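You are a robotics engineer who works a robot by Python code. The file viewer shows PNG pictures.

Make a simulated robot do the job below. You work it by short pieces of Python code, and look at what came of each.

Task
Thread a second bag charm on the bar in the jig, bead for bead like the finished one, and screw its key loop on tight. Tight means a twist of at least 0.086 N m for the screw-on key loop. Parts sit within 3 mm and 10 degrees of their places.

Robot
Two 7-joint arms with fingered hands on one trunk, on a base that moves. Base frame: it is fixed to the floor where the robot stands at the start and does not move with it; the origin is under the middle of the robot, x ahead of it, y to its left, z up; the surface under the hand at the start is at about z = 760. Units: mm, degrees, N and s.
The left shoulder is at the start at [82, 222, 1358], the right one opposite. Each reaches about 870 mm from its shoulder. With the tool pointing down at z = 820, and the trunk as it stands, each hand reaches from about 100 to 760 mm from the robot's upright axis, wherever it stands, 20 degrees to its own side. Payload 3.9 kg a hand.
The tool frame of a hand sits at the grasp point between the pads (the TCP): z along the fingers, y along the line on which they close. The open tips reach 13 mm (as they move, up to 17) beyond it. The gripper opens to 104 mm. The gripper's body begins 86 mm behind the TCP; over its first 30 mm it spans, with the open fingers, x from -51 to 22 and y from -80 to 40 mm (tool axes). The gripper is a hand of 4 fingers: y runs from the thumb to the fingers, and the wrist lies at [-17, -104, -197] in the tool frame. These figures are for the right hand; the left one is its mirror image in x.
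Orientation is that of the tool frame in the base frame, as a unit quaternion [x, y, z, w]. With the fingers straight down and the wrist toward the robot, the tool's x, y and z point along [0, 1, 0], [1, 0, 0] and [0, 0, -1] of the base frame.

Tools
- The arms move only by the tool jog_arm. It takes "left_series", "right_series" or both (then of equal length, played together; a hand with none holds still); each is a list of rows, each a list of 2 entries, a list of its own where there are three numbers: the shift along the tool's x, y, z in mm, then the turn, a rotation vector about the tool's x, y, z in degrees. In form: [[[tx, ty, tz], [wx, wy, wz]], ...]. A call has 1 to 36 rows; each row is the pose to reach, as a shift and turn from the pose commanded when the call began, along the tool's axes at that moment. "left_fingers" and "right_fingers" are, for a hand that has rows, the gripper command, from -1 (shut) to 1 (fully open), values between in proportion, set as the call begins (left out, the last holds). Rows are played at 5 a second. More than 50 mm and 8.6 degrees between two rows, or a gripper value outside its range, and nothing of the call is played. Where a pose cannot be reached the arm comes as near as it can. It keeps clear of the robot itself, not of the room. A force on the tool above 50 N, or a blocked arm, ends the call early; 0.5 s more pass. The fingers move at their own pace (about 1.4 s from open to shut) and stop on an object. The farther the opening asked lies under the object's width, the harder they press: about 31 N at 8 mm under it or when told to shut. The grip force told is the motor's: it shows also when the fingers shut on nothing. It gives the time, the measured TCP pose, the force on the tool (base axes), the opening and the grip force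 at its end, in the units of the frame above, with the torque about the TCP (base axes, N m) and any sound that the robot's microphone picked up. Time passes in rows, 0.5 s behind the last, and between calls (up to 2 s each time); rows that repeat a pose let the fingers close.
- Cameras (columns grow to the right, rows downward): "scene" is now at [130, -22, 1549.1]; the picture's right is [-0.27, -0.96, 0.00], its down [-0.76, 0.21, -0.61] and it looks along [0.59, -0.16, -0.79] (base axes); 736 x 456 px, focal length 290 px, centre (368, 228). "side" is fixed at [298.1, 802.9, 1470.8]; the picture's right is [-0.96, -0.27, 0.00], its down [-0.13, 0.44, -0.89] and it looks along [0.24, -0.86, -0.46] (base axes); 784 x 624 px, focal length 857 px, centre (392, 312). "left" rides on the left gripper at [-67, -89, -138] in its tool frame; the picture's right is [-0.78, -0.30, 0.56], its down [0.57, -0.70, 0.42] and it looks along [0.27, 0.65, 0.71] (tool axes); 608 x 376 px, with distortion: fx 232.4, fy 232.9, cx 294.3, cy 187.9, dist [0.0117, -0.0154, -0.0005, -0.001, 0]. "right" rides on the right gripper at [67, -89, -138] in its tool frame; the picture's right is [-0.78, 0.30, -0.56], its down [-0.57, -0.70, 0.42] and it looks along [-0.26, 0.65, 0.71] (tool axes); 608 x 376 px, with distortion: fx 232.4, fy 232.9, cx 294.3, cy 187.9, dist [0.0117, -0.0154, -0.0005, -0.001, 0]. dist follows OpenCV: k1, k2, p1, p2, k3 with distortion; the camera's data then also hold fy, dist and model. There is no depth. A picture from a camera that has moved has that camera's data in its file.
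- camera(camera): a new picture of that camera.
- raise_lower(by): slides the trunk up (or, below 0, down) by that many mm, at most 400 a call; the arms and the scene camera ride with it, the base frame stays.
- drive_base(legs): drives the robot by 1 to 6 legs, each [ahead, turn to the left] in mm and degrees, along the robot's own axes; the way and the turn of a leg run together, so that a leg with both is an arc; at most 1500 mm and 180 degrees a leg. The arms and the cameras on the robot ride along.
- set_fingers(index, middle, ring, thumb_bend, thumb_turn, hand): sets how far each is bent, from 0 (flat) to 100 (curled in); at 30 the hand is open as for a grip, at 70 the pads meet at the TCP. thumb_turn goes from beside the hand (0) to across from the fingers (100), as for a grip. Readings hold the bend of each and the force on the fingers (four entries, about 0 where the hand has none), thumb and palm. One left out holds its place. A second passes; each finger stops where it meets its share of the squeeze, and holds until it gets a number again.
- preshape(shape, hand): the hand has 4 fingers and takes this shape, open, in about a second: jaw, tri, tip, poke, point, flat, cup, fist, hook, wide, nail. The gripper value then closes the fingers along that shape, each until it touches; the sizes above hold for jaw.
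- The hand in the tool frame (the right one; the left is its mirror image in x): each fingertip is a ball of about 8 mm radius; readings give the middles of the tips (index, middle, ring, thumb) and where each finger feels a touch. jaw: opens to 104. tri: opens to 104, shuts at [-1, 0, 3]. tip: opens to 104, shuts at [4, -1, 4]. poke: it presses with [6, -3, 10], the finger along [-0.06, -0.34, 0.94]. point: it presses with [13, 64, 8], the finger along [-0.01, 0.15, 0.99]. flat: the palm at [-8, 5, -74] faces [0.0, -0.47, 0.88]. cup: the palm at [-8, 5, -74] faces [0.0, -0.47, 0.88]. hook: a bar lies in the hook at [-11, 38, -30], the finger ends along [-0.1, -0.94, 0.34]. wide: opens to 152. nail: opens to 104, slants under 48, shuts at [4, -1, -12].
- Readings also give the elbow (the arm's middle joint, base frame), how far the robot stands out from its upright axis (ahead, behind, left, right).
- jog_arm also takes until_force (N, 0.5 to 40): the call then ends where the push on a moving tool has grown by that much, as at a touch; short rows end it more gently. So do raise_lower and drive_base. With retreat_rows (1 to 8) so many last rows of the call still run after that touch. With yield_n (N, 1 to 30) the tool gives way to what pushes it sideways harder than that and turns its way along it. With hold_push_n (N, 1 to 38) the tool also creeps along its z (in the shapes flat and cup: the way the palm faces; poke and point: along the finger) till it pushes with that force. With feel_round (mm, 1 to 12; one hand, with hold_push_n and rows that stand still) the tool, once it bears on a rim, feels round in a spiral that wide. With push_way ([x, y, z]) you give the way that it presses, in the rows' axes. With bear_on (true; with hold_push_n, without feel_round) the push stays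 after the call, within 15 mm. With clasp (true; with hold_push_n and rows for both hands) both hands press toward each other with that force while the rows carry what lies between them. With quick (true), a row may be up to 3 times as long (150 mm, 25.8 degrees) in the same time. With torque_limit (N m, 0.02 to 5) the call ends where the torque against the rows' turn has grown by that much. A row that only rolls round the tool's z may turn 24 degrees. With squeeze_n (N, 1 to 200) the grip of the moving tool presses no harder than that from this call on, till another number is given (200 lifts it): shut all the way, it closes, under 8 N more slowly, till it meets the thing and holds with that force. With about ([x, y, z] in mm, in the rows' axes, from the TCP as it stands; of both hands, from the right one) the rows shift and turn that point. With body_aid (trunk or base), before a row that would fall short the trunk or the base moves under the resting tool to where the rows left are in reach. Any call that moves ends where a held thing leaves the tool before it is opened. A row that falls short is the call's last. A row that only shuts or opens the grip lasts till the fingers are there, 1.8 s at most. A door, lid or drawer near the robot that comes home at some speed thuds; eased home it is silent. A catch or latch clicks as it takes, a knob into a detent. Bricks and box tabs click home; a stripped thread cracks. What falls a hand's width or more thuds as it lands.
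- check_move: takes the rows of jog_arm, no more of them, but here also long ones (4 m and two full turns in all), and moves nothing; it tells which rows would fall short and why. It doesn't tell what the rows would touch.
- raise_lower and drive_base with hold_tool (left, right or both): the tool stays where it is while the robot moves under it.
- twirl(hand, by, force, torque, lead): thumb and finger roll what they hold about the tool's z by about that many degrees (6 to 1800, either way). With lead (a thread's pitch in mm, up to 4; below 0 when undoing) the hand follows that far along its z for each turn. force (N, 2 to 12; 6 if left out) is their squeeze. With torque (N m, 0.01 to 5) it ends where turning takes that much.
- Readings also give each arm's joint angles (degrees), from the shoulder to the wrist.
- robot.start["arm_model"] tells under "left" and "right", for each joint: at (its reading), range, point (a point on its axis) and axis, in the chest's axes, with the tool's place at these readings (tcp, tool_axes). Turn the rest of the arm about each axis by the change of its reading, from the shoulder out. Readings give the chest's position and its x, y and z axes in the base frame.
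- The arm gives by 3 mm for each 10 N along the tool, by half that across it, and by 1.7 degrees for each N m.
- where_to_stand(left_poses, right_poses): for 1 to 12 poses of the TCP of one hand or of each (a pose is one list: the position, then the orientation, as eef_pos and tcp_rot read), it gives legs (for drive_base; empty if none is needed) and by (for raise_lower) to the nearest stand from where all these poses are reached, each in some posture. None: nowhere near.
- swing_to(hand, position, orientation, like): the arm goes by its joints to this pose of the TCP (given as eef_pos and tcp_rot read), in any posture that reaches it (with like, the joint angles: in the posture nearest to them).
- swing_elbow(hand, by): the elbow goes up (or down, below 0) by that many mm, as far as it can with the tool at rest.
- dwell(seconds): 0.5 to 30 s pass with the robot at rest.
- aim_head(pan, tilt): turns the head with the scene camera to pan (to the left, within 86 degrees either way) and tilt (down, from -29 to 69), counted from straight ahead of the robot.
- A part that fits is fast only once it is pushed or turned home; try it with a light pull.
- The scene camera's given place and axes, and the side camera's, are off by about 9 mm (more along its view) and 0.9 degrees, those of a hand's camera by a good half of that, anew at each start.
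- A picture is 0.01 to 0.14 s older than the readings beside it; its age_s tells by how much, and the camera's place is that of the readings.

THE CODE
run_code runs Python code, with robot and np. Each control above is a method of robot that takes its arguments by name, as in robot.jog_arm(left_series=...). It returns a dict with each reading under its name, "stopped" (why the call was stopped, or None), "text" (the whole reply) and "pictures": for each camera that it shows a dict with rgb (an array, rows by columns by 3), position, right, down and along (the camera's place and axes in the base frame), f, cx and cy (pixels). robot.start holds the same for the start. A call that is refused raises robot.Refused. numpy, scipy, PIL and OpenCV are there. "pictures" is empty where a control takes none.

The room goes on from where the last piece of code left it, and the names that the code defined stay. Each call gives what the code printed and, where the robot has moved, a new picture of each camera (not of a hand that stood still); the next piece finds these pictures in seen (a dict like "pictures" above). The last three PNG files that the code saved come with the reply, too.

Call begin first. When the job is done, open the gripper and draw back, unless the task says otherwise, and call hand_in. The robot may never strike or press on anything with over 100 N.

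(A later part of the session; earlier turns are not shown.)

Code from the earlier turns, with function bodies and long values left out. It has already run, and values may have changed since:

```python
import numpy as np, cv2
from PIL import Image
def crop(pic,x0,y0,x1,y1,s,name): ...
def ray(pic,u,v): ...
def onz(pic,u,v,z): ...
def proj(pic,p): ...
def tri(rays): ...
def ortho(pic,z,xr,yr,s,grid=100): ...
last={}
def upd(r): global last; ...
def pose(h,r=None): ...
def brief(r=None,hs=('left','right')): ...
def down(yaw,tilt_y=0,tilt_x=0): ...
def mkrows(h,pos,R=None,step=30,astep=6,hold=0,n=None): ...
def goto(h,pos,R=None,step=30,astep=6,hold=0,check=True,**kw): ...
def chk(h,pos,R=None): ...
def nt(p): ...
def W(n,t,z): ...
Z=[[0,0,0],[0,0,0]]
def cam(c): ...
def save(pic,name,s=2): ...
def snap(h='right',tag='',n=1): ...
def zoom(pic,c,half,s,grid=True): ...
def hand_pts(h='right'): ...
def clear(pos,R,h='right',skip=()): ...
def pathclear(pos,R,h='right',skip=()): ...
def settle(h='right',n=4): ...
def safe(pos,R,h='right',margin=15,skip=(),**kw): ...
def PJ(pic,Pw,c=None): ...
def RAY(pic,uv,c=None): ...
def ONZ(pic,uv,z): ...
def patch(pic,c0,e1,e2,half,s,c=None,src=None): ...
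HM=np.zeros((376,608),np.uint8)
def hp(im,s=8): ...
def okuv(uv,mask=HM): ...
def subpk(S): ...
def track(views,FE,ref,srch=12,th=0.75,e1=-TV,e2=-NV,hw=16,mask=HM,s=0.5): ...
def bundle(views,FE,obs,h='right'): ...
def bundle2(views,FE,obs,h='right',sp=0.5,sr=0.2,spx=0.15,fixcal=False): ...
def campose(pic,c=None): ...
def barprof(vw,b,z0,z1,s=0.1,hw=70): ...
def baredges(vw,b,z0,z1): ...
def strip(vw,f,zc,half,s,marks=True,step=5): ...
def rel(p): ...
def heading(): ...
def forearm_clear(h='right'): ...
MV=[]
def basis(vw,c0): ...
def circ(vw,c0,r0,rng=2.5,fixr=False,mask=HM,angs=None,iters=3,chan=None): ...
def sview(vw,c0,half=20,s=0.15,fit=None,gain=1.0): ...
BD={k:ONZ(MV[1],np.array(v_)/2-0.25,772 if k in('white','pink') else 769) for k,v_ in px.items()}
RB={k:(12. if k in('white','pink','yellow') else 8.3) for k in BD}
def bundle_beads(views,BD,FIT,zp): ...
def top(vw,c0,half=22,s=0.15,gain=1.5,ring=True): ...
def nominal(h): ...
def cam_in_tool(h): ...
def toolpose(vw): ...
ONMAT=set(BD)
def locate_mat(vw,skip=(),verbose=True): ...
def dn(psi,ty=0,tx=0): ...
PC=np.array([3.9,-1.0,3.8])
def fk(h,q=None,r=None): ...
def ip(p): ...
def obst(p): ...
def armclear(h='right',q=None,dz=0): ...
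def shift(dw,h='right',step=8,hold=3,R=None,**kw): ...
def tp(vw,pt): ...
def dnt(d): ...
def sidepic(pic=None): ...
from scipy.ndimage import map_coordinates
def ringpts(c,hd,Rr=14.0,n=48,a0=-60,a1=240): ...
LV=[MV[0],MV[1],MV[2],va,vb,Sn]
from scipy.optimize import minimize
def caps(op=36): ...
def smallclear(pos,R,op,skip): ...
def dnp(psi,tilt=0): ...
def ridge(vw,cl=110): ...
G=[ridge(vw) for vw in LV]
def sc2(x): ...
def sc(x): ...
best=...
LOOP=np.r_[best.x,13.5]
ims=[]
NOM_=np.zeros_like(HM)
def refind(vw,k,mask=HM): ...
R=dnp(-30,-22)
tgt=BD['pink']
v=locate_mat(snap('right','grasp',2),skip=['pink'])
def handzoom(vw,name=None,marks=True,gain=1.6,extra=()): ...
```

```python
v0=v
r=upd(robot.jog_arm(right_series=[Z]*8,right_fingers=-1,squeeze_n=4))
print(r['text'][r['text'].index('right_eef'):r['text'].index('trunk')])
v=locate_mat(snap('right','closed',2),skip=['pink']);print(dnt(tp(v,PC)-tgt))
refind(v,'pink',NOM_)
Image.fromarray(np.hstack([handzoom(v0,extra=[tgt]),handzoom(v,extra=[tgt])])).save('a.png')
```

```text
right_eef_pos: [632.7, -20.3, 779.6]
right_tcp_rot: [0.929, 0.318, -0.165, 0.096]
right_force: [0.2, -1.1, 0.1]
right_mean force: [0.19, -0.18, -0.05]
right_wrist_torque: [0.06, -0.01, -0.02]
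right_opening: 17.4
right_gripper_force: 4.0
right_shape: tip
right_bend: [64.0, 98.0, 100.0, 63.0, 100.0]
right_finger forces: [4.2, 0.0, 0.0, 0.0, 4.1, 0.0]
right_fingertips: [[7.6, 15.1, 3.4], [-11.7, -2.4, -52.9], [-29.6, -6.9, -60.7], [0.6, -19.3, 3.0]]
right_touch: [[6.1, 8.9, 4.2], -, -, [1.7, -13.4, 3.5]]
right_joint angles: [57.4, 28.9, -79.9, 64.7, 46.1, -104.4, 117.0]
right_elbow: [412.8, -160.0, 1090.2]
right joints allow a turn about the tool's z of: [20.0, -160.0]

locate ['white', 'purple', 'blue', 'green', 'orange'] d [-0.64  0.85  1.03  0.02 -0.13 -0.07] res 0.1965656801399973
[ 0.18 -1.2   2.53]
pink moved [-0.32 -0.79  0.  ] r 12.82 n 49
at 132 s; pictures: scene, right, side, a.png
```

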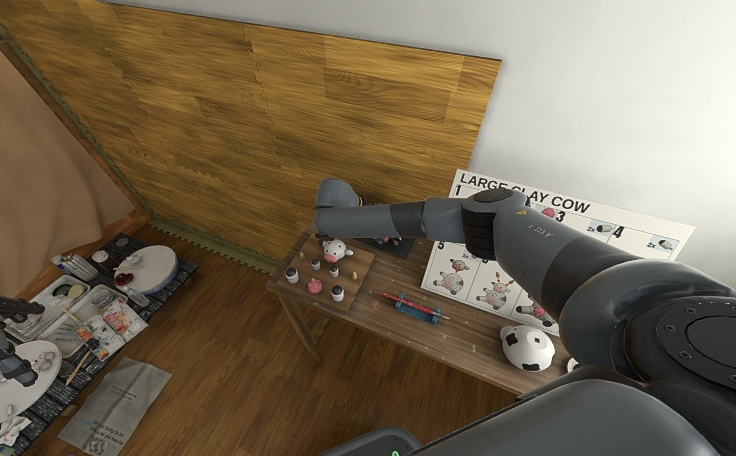

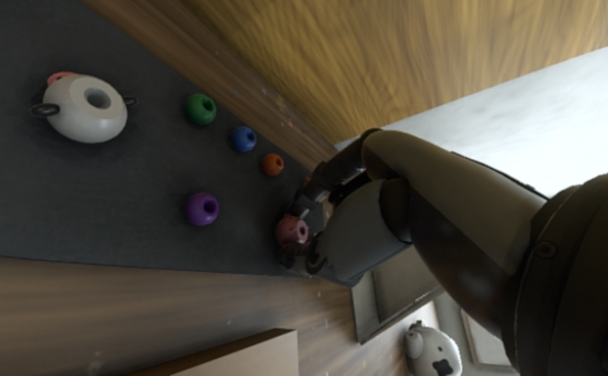

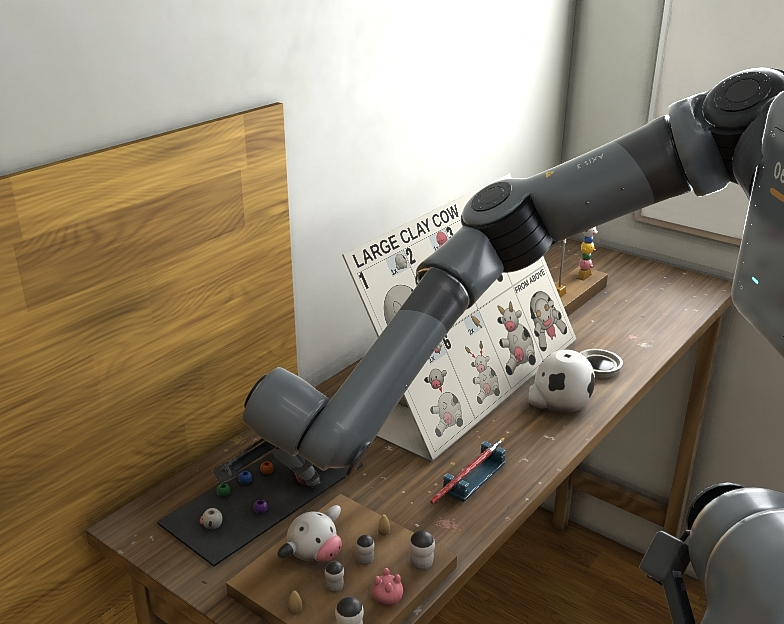

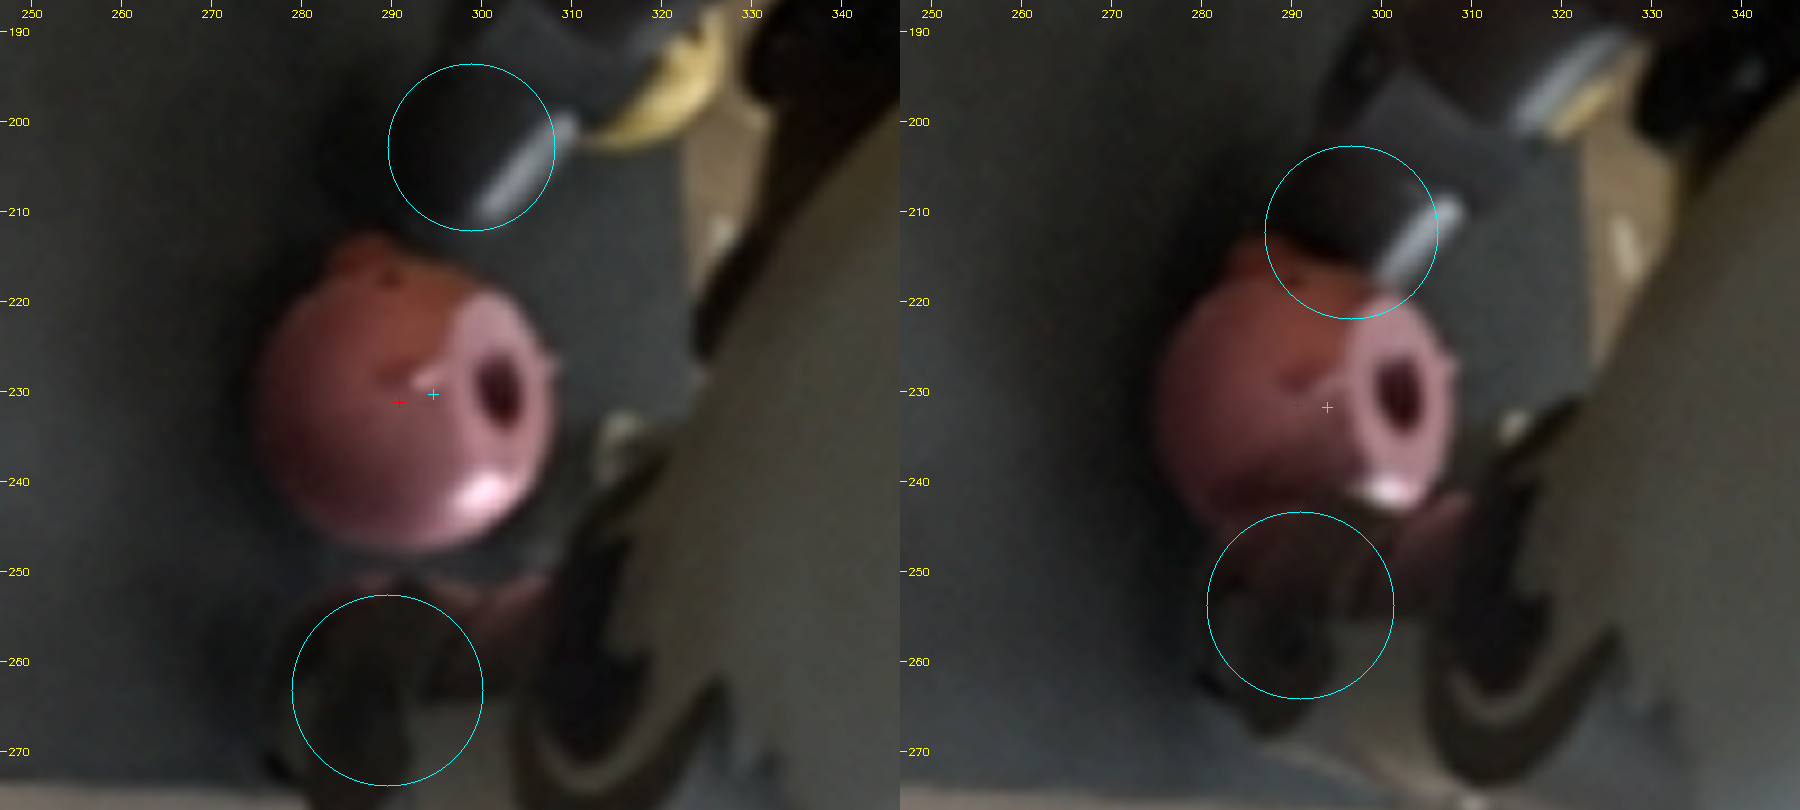

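```python
p,R=toolpose(v);BIN=R.inv().apply(refind(v,'pink',NOM_)-p);print('bead in tool',BIN);UPIN=R.inv().apply([0,0,1.]);vg=v
ONMAT.discard('pink')
shift(np.array([0,0,30.]),step=4)
v=locate_mat(snap('right','held',2))
print(last['right_fingertips'],last.get('right_touch'),last['right_finger forces'])
Image.fromarray(np.hstack([handzoom(vg,extra=[tp(vg,BIN)]),handzoom(v,extra=[tp(v,BIN)])])).save('a.png')
```

```text
pink moved [-0.32 -0.79  0.  ] r 12.82 n 49
bead in tool [ 4.91 -1.82  6.06]
locate ['white', 'purple', 'blue', 'green', 'orange'] d [-0.5   0.01 -0.5  -0.04 -0.18 -0.01] res 0.21863864450412507
[[7.6, 15.1, 3.4], [-11.7, -2.4, -52.9], [-29.6, -6.9, -60.7], [0.6, -19.3, 3.0]] [[7.2, 8.8, 3.3], None, None, [2.2, -13.1, 3.3]] [4.2, 0.0, 0.0, 0.0, 4.1, 0.0]
at 135 s; pictures: scene, right, side, a.png
```

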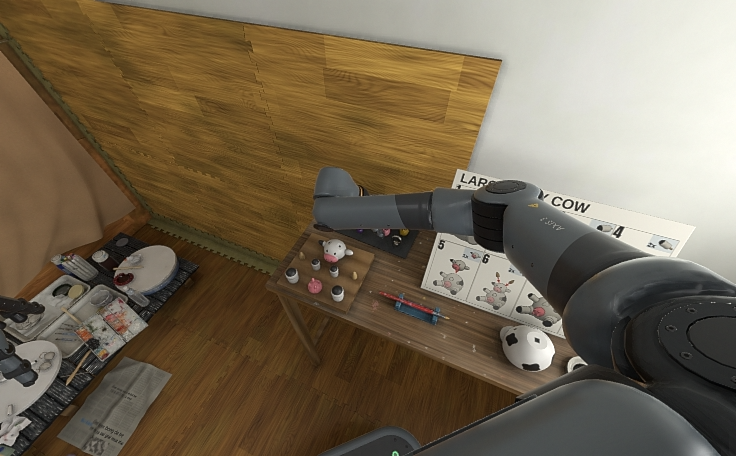

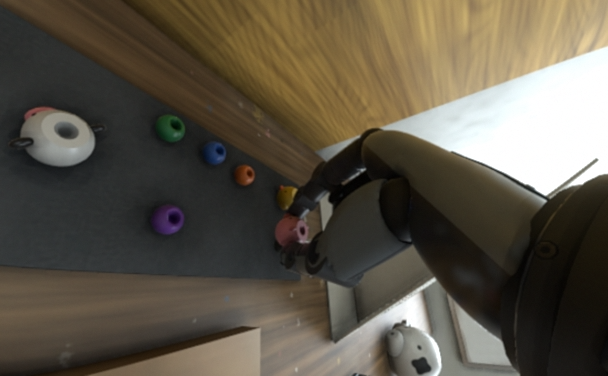

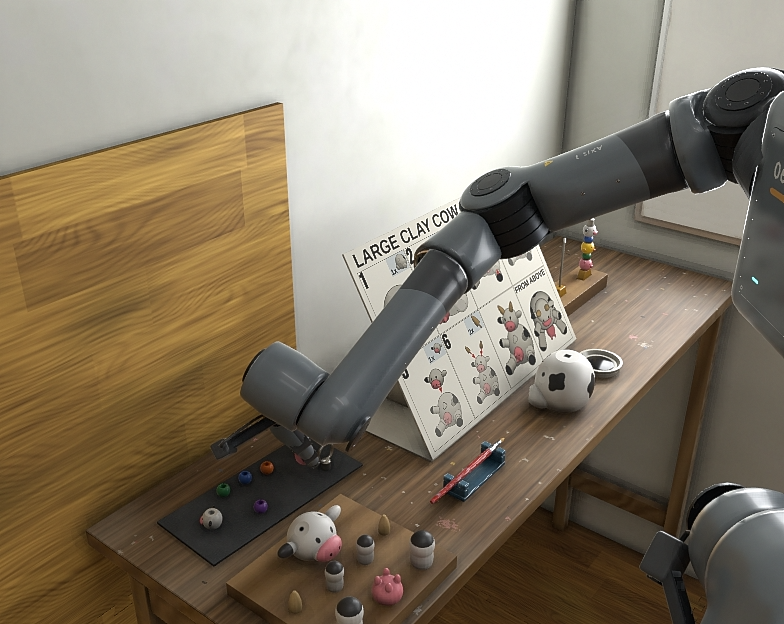

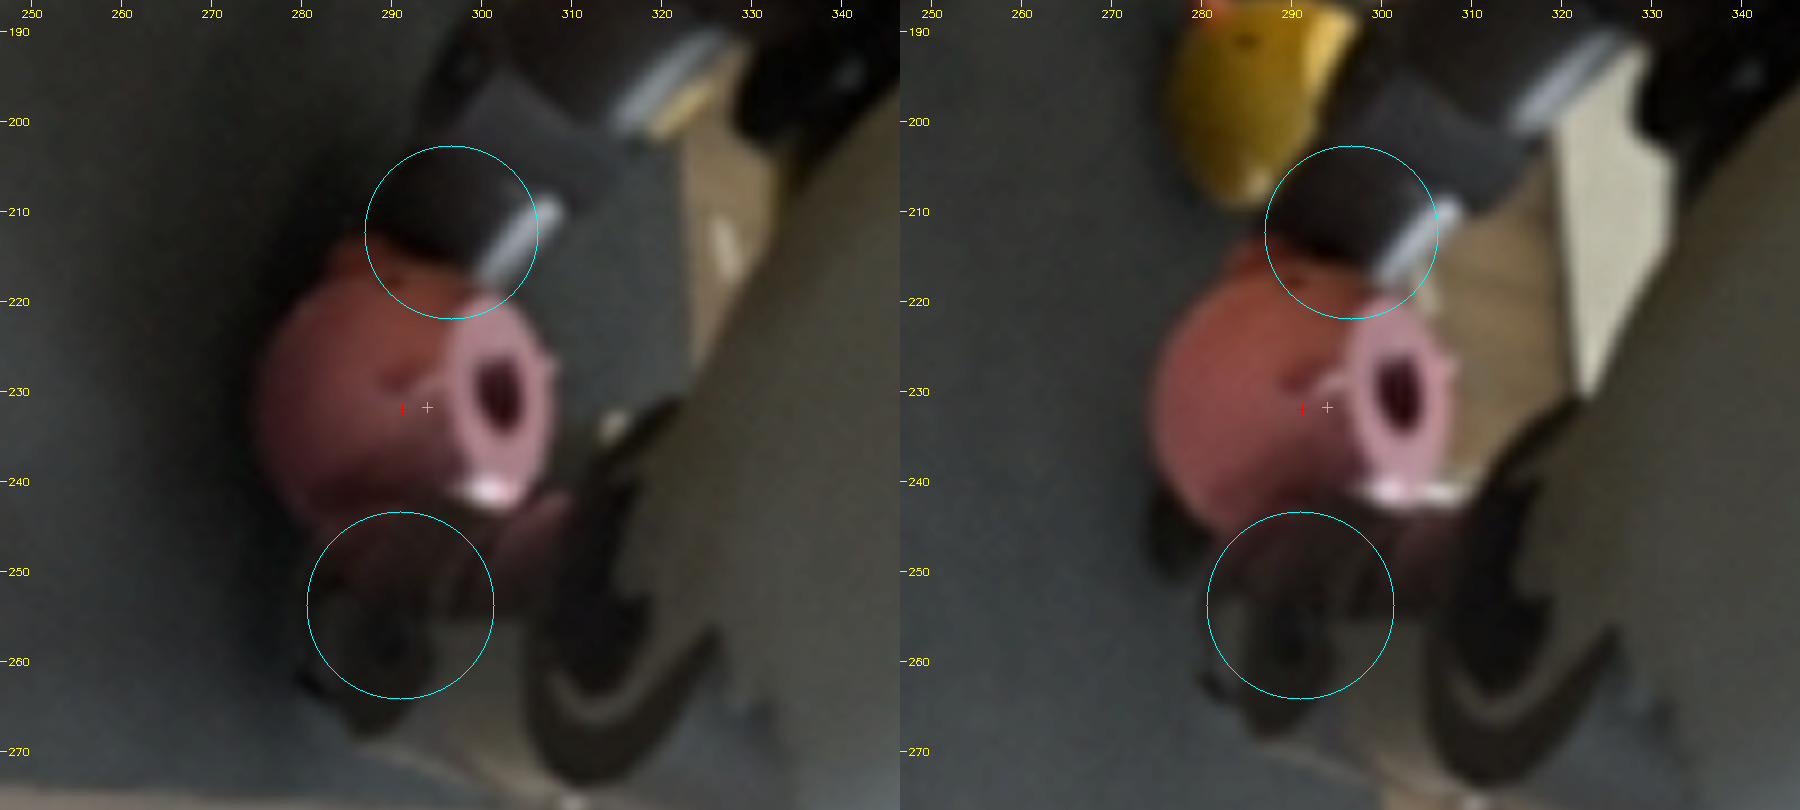

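```python
res_=[]
for psi in (45,52,60):
  for n_ in range(585,625,5):
    for t_ in range(235,275,4):
        b=W(n_,t_,771.7);R=dnp(psi,-22);c1=min(smallclear(b-R.apply(BIN),R,28,[]).values())
        R2=dn(25-(180-(18.5+psi+30)));c2=min(smallclear(b-R2.apply(PC),R2,32,[]).values())
        res_.append((min(c1,c2),psi,n_,t_,c1,c2))
for psi in (45,52,60): print(sorted([x for x in res_ if x[1]==psi],reverse=True)[:3])
for psi in (0,20,45,60):
    R=dnp(psi,-22);pos=W(600,250,771.7+(30 if psi<45 else 0))-R.apply(BIN)
    print(psi,{k:round(x) for k,x in clear(pos,R).items() if x<80},robot.check_move(right_series=mkrows('right',pos,R,60,12))['text'][:100])
print('mat corners',[nt(ONZ(MV[1],np.array(q)/2,761.7)) for q in [(98,379),(310,240),(595,688)]])
```

```text
[(9.8, 45, 600, 255, 11.3, 9.8), (9.6, 45, 595, 251, 11.2, 9.6), (8.3, 45, 595, 255, 8.3, 12.4)]
[(6.9, 52, 590, 247, 9.2, 6.9), (6.6, 52, 600, 255, 8.1, 6.6), (6.3, 52, 590, 251, 6.3, 8.7)]
[(5.3, 60, 585, 247, 7.4, 5.3), (4.6, 60, 585, 251, 4.6, 7.0), (4.5, 60, 600, 255, 4.7, 4.5)]
0 {'table': 32, 'back': 78, 'cowhead': 41, 'board': 52} every row is in reach
right fingertips at the last pose, as now bent (base frame): [[667.0, 5.0, 803
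20 {'table': 32, 'back': 80, 'cowhead': 38, 'board': 46} every row is in reach
right fingertips at the last pose, as now bent (base frame): [[667.0, 11.0, 80
45 {'table': 2, 'cowhead': 40, 'board': 16} every row is in reach
right fingertips at the last pose, as now bent (base frame): [[664.0, 18.0, 77
60 {'table': 2, 'sign': 70, 'cowhead': 59, 'board': 16} every row is in reach
right fingertips at the last pose, as now bent (base frame): [[661.0, 21.0, 77
mat corners [array([573.64, 397.71, 761.7 ]), array([683.17, 390.57, 761.7 ]), array([556.14, 149.16, 761.7 ])]
at 135 s; pictures: scene, side
```

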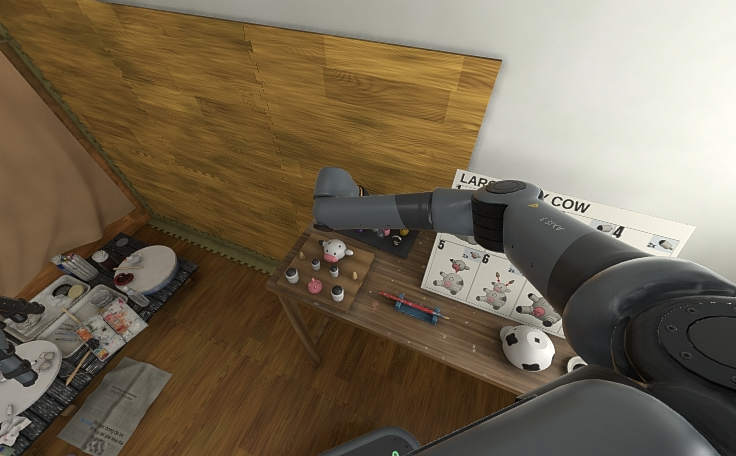

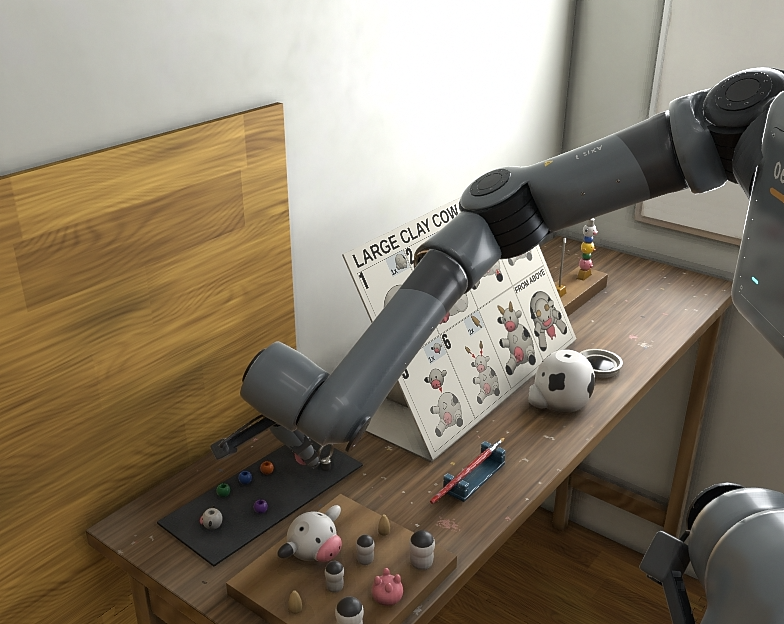

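```python
shift(np.array([0,0,15.]),step=5,hold=0)
R=dnp(50,-22);tgt=W(600,255,771.7)
safe(tgt+[0,0,45]-R.apply(BIN),R,step=10,astep=4,hold=3,margin=10)
v=locate_mat(snap('right','held',2));print(dnt(tp(v,BIN)-tgt),armclear(),armclear(dz=-45),'up',toolpose(v)[1].apply(UPIN))
shift(tgt+[0,0,8]-tp(v,BIN),step=5,R=R)
v=locate_mat(snap('right','held',2));print(dnt(tp(v,BIN)-tgt),armclear(),'up',toolpose(v)[1].apply(UPIN))
Image.fromarray(np.hstack([handzoom(vg,extra=[tp(vg,BIN)]),handzoom(v,extra=[tp(v,BIN)])])).save('a.png')
```

```text
!! goto right err [-0.64  0.79 -2.56] 0.25 None
locate ['white', 'purple', 'yellow'] d [-1.22  0.44  0.12 -0.04 -0.05 -0.01] res 0.0813092577891723
[-2.18  1.02 43.39] {'board': 95, 'sign': 106, 'table': 152, 'cowhead': 152} {'board': 57, 'sign': 84, 'table': 107, 'cowhead': 123} up [-0. -0.  1.]
locate ['white', 'purple', 'yellow'] d [-1.52  0.17 -0.3  -0.04 -0.08 -0.02] res 0.17065809959507305
[ 1.8  -0.75  8.56] {'board': 68, 'sign': 87, 'table': 118, 'cowhead': 132} up [-0. -0.  1.]
at 143 s; pictures: scene, right, side, a.png
```

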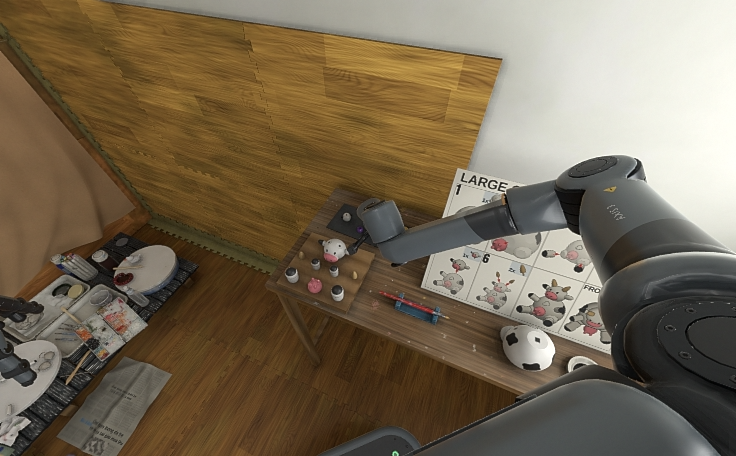

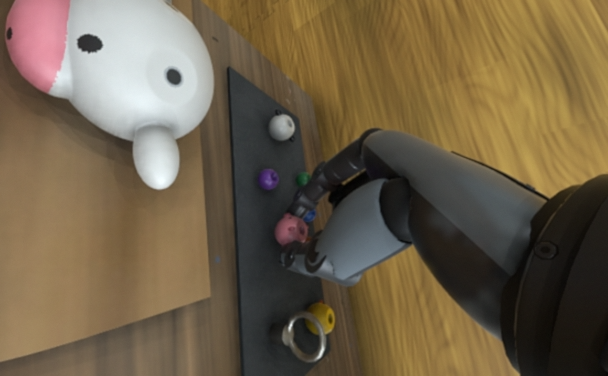

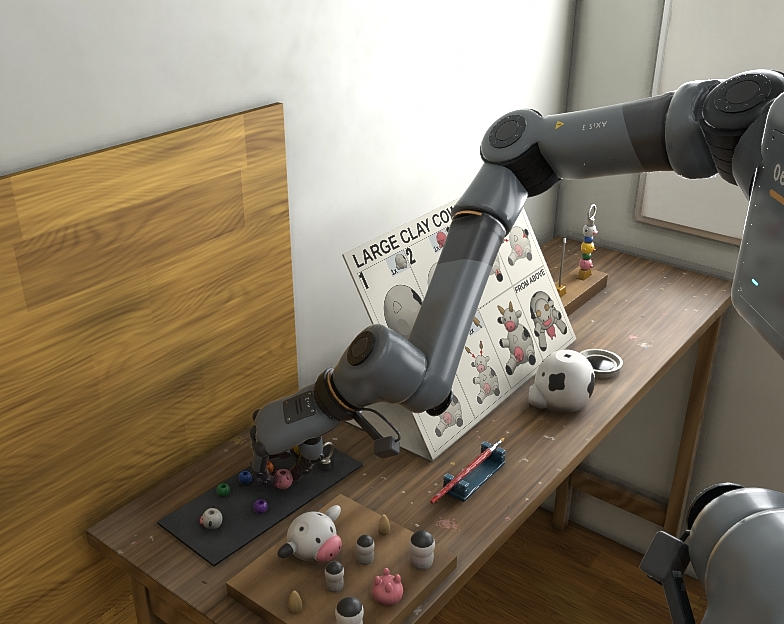

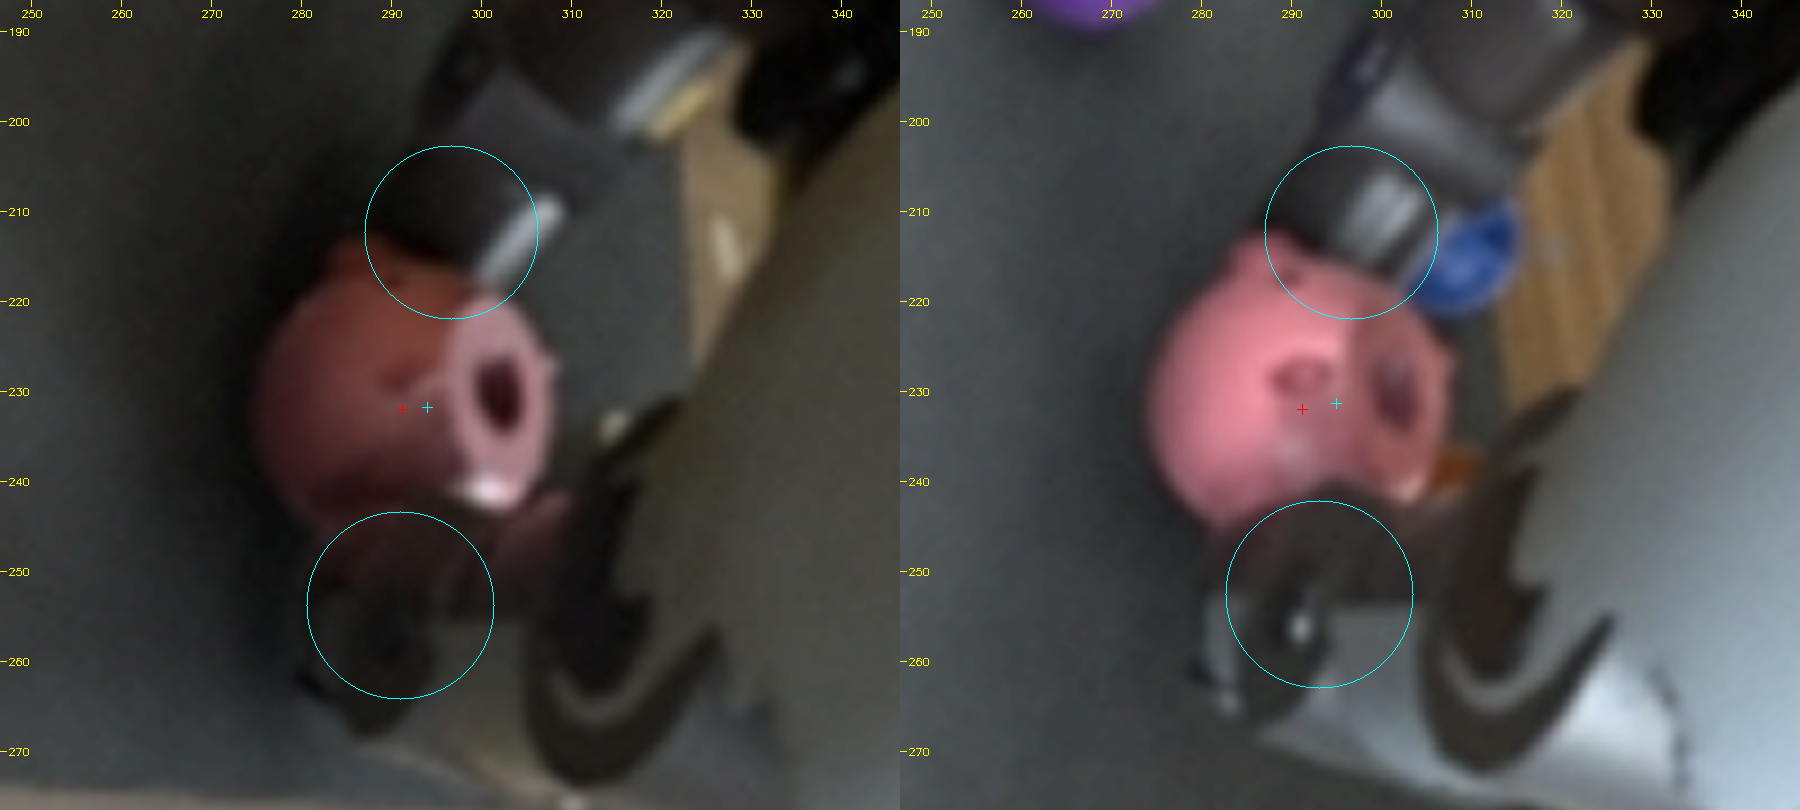

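```python
shift(np.array([0,0,-8.6]),step=1.5,until_force=1.5)
settle(n=2)
v=locate_mat(snap('right','held',2));print(dnt(tp(v,BIN)-tgt),last['right_force'],last.get('right_mean force'))
handzoom(v,'a.png',extra=[tp(v,BIN)]);
```

```text
locate ['white', 'purple', 'yellow'] d [-1.49  0.33 -0.71 -0.05 -0.08 -0.03] res 0.2387061809239981
[ 1.52  0.05 -0.5 ] [0.4, -1.2, 0.1] [-0.02, -0.79, 0.94]
at 146 s; pictures: scene, right, side, a.png
```

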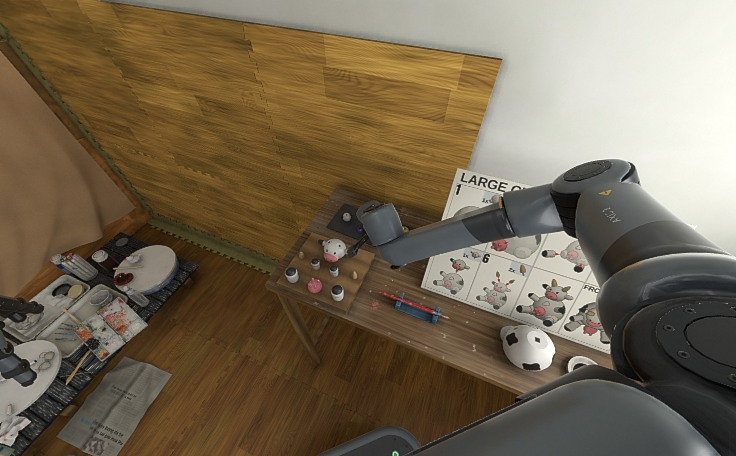

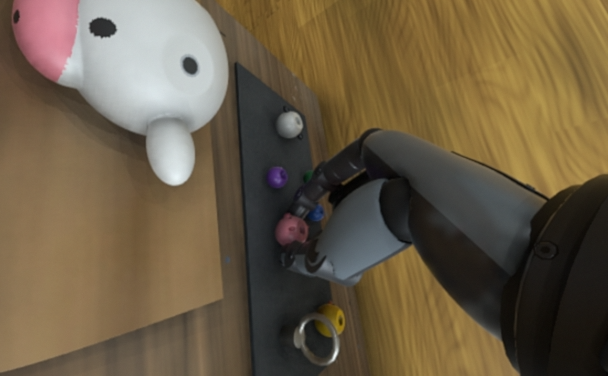

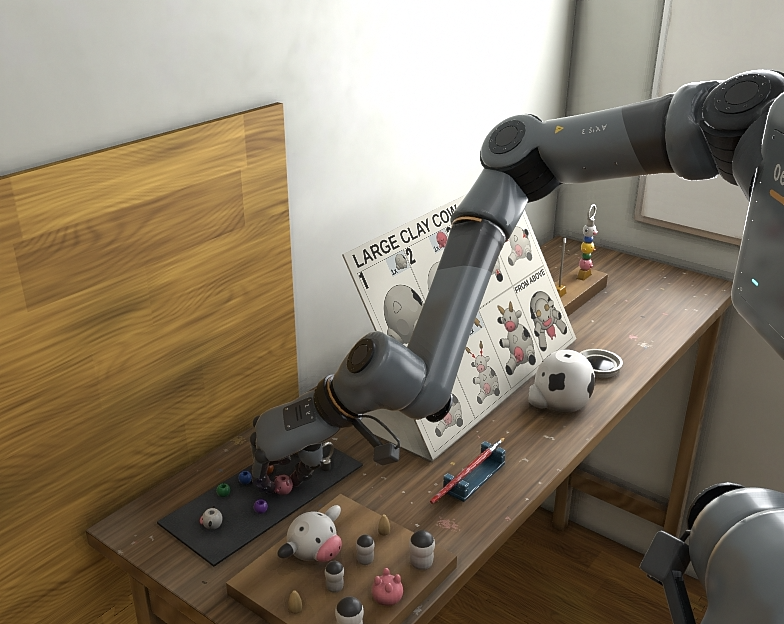

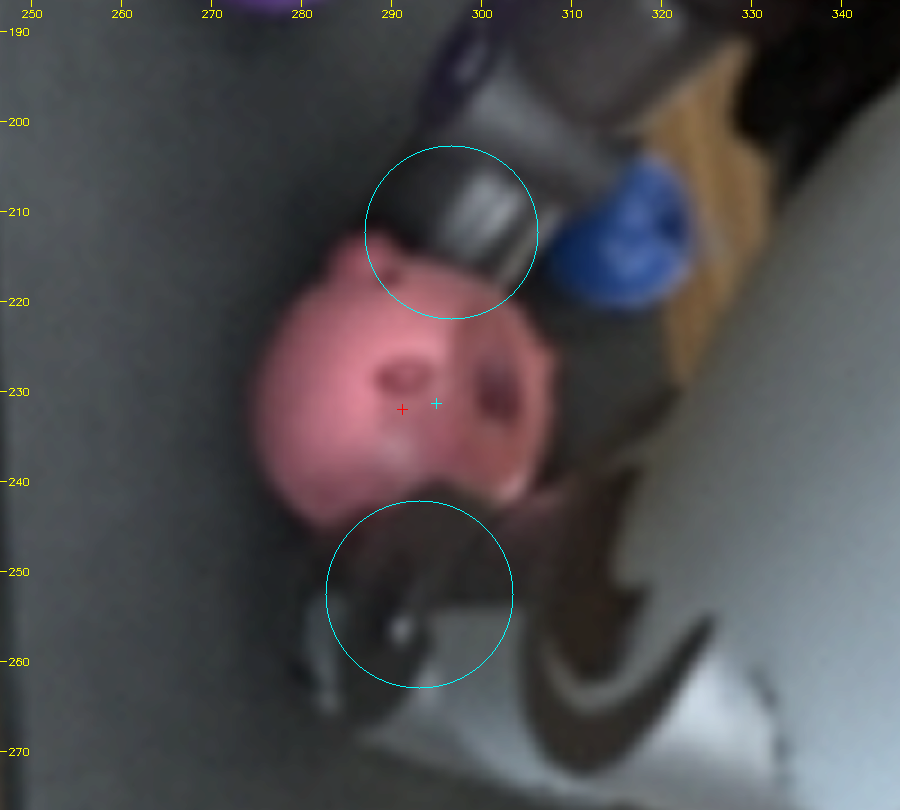

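```python
BD['pink']=tp(v,BIN);BD['pink'][2]=771.7
r=upd(robot.jog_arm(right_series=[Z]*5,right_fingers=-0.45))
print(last['right_opening'],last['right_fingertips'])
v=locate_mat(snap('right','open',2));p=refind(v,'pink',NOM_)
shift(np.array([0,0,55.]),step=6,hold=1)
R=dn(-50)
safe(BD['pink']+[0,0,60]-R.apply(PC),R,step=15,astep=5,hold=3,margin=10)
v=locate_mat(snap('right','hover',3));p=refind(v,'pink');BD['pink']=p;ONMAT.add('pink')
print(dnt(tp(v,PC)-p),armclear(),last['right_joint angles'])
Image.fromarray(np.hstack([top(v,p+[0,0,7.5]),top(v,p+[0,0,-1]),top(v,p+[0,0,10])])).resize((1758,586)).save('a.png')
```

```text
28.5 [[9.0, 20.9, 4.5], [-10.6, -4.3, -45.8], [-29.6, -6.2, -54.4], [-0.1, -22.6, 3.7]]
locate ['white', 'purple', 'yellow'] d [-1.62  0.37 -0.6  -0.04 -0.07 -0.03] res 0.12710666152253225
pink moved [-0.66  0.51  0.  ] r 12.66 n 51
locate ['white', 'purple', 'blue', 'green', 'orange'] d [ 0.   -1.32 -1.22  0.03 -0.03 -0.01] res 0.25572961401002203
pink moved [-0.75  0.12  0.  ] r 12.56 n 46
[ 0.52 -0.38 58.33] {'cowhead': 129, 'board': 135, 'sign': 137, 'back': 146} [54.7, 34.1, -67.7, 76.9, 43.3, -108.0, 142.5]
at 155 s; pictures: scene, right, side, a.png
```

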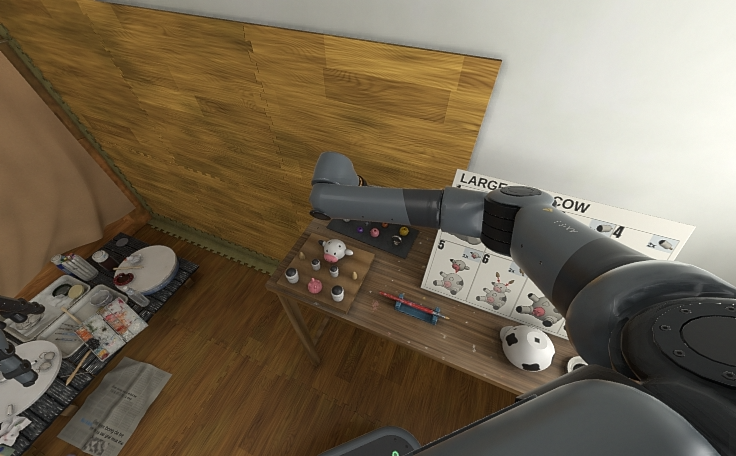

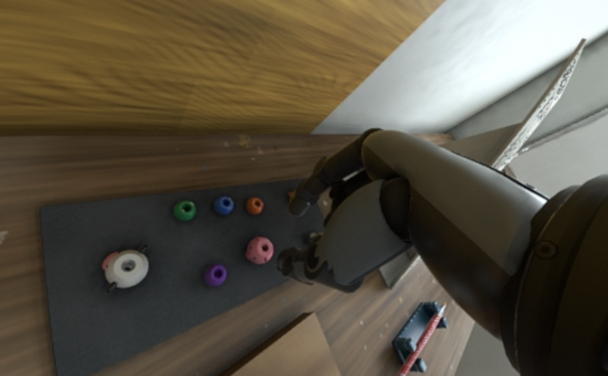

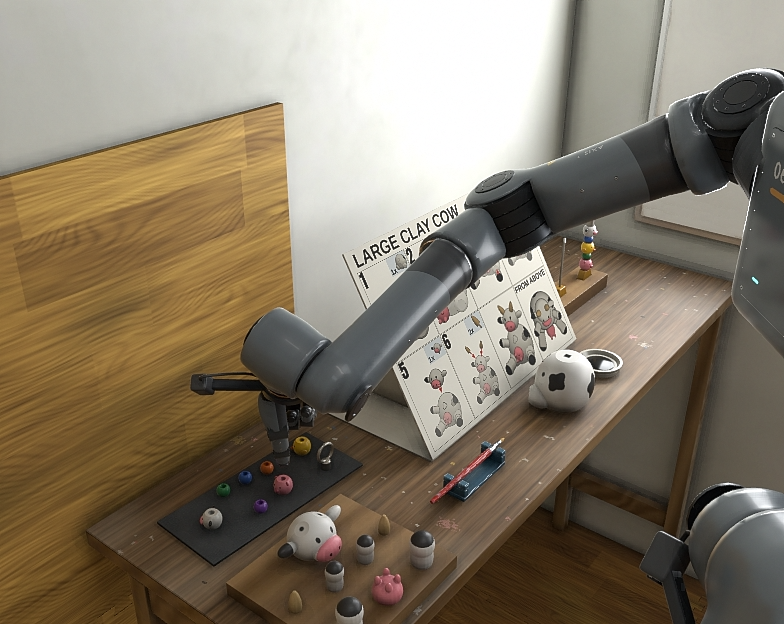

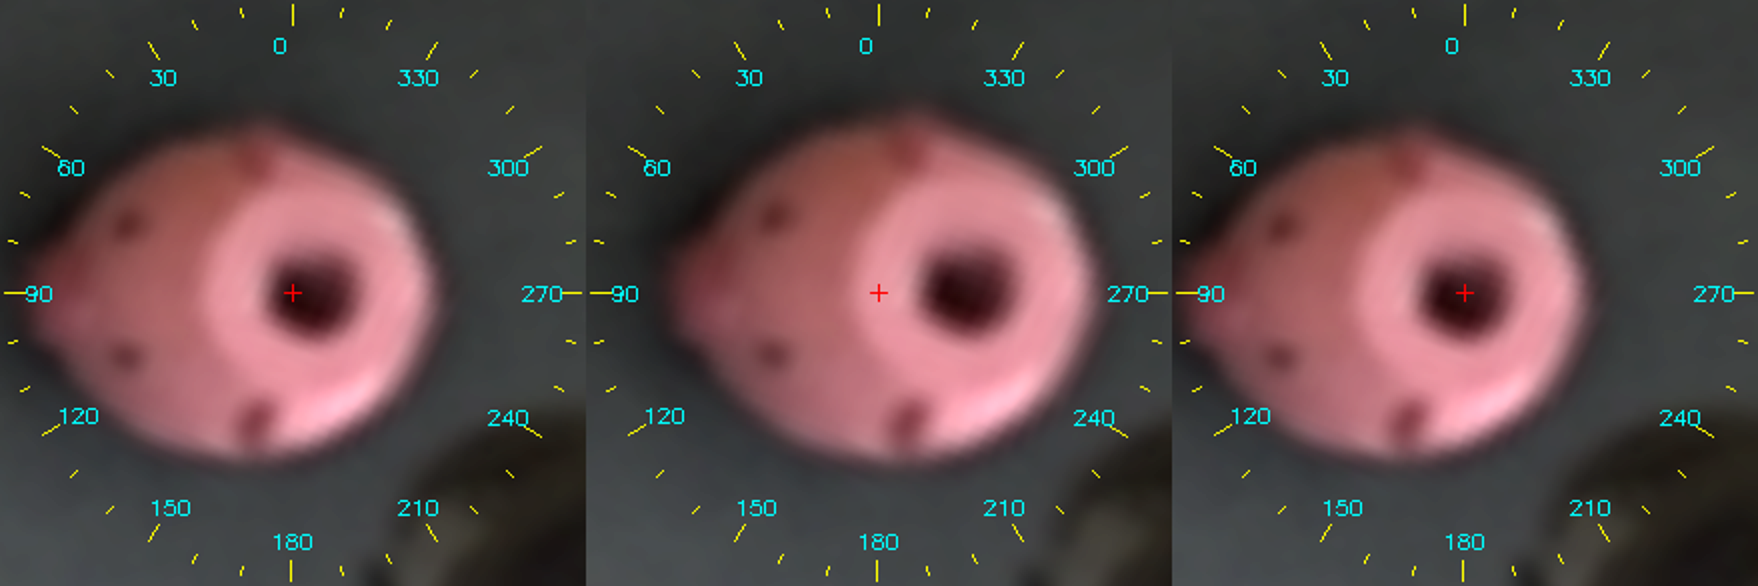

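```python
PC=np.array([4.2,-1.9,4.3])
def servo(target,pt,loc,tol=0.5,n=4,step=3,R=None,verbose=True,**kw):
    global v
    for i in range(n):
        e=target-tp(v,pt)
        if np.linalg.norm(e)<tol and (R is None or i>0): break
        r=shift(e,step=step,R=R if i==0 else None,**kw)
        v=loc()
        if verbose: print('  servo err',dnt(tp(v,pt)-target))
        if r['stopped']: break
    return v
def locm(skip=()): return lambda: locate_mat(snap('right','m',2),skip=skip,verbose=False)
R=dn(-58);tgt=BD['pink']
print(smallclear(tgt-R.apply(PC),R,31,['pink']),robot.check_move(right_series=mkrows('right',tgt-R.apply(PC),R,60,12))['text'][:60])
r=upd(robot.jog_arm(right_series=[Z]*3,right_fingers=-0.38))
servo(tgt+[0,0,24],PC,locm(),tol=0.8,n=2,step=6,R=R)
p=refind(v,'pink',NOM_);assert np.linalg.norm(p-tgt)<1.5
servo(tgt,PC,locm(['pink']),tol=0.6,n=3,step=3,until_force=3)
p=refind(v,'pink',NOM_);print(dnt(tp(v,PC)-p),last['right_force'],last['right_joint angles'])
handzoom(v,'a.png',extra=[p]);
```

```text
{'loop': 7.5, 'orange': 8.9} every row is in reach
right fingertips at the last pose, as 
  servo err [-0.69 -0.72  0.49]
  servo err [ 0.35 -0.2   0.28]
pink moved [ 0.03 -0.09  0.  ] r 12.53 n 53
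  servo err [-0.77  0.39  0.75]
  servo err [-0.17  0.15  0.56]
  servo err [0.48 0.48 0.92]
pink moved [-0.24 -0.1   0.  ] r 12.63 n 58
[0.73 0.58 0.92] [-1.0, 0.8, 2.6] [53.4, 25.8, -68.4, 61.8, 43.2, -103.2, 146.6]
at 163 s; pictures: scene, right, side, a.png
```

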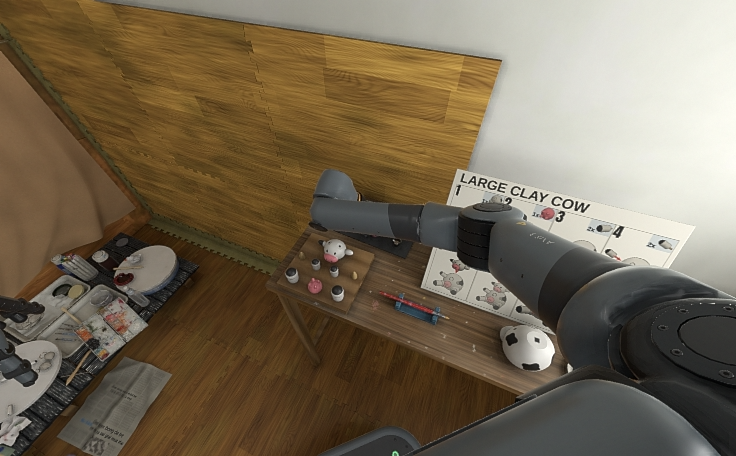

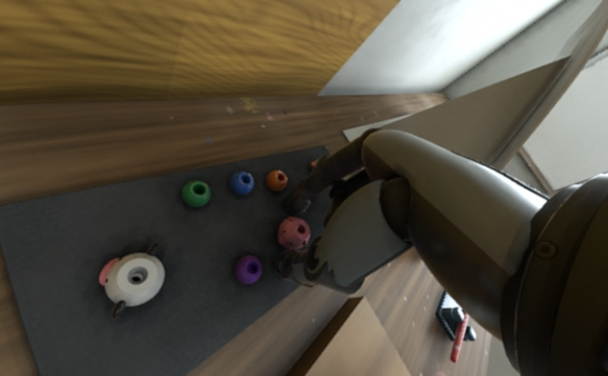

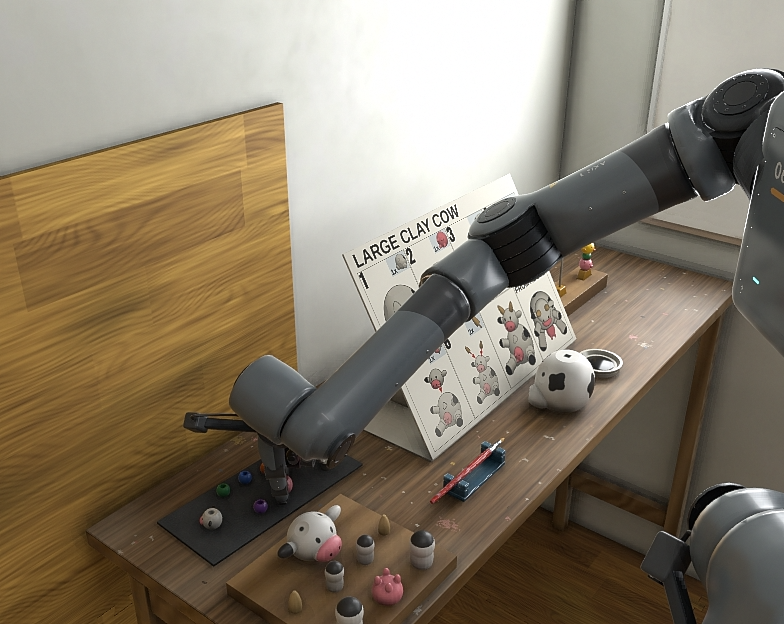

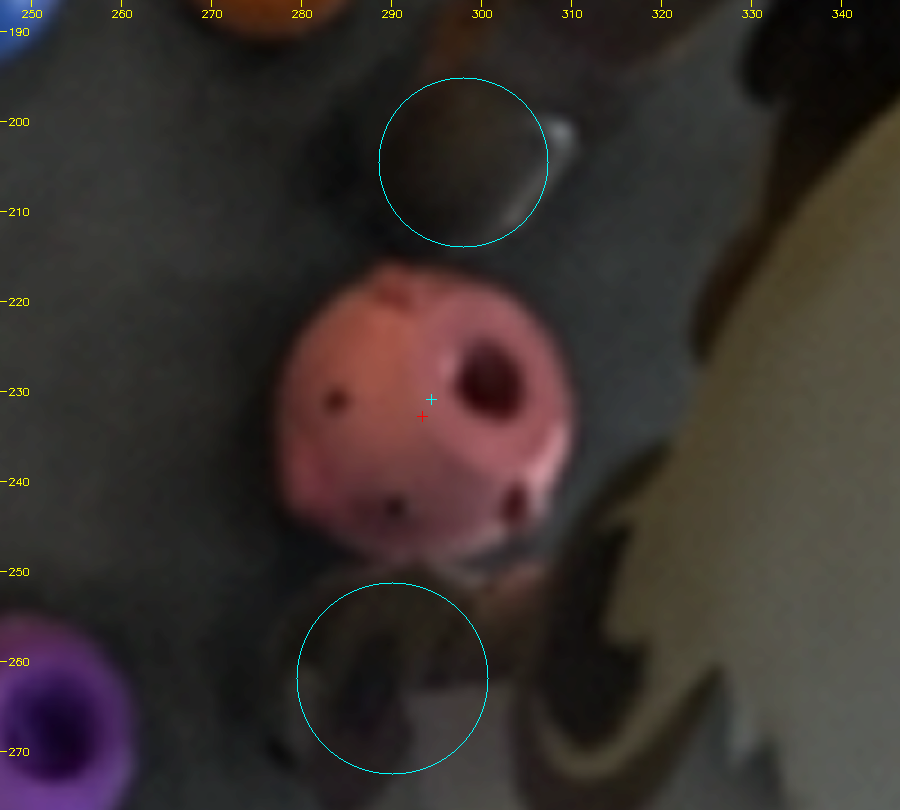

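```python
print(last['right_finger forces'],last.get('right_touch'),last['right_fingertips'])
shift(np.array([0,0,1.2])-W(0.5,0.4,0))
v0=v=locm(['pink'])();p0_=refind(v,'pink',NOM_);print(dnt(tp(v,PC)-p0_),last.get('right_mean force'),last['right_finger forces'])
r=upd(robot.jog_arm(right_series=[Z]*8,right_fingers=-1,squeeze_n=4))
print(last['right_opening'],last['right_fingertips'],last.get('right_touch'),last['right_finger forces'],last.get('right_mean force'))
vg=v=locm(['pink'])();pg=refind(v,'pink',NOM_)
p,R=toolpose(v);BIN=R.inv().apply(pg-p);UPIN=R.inv().apply([0,0,1.]);print(BIN,UPIN)
ONMAT.discard('pink')
shift(np.array([0,0,40.]),step=4)
v=locm()()
print(last['right_fingertips'],last.get('right_touch'),last['right_finger forces'])
Image.fromarray(np.hstack([handzoom(x,extra=[tp(x,BIN)])[100:700,150:750] for x in (v0,vg,v)])).save('a.png')
```

```text
[2.8, 0.0, 0.1, 0.1, 0.1, 0.0] [[12.9, 23.9, 12.6], None, None, None] [[8.7, 22.9, 3.8], [-10.6, -4.3, -45.8], [-29.6, -6.2, -54.4], [-0.5, -25.3, 2.5]]
pink moved [-0.23 -0.27  0.  ] r 12.68 n 55
[ 0.96 -0.27  1.19] [-0.02, 0.48, 0.94] [0.9, 0.1, 0.1, 0.0, 0.0, 0.0]
16.8 [[7.7, 15.6, 4.9], [-11.1, -4.1, -53.0], [-29.9, -5.4, -60.4], [-0.1, -19.0, 2.6]] [[9.3, 9.9, 6.1], None, None, [0.2, -12.8, 3.7]] [4.6, 0.0, 0.0, 0.0, 3.7, 0.0] [0.07, -0.26, 1.29]
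pink moved [ 0.71 -1.58  0.  ] r 12.65 n 53
[ 3.6  -1.1   5.62] [-0. -0. -1.]
[[7.7, 15.6, 4.9], [-11.1, -4.1, -53.0], [-29.9, -5.4, -60.4], [-0.1, -19.0, 2.6]] [[8.0, 9.6, 3.8], None, None, [-0.1, -12.8, 3.7]] [3.4, 0.0, 0.0, 0.0, 3.6, 0.0]
at 169 s; pictures: scene, right, side, a.png
```

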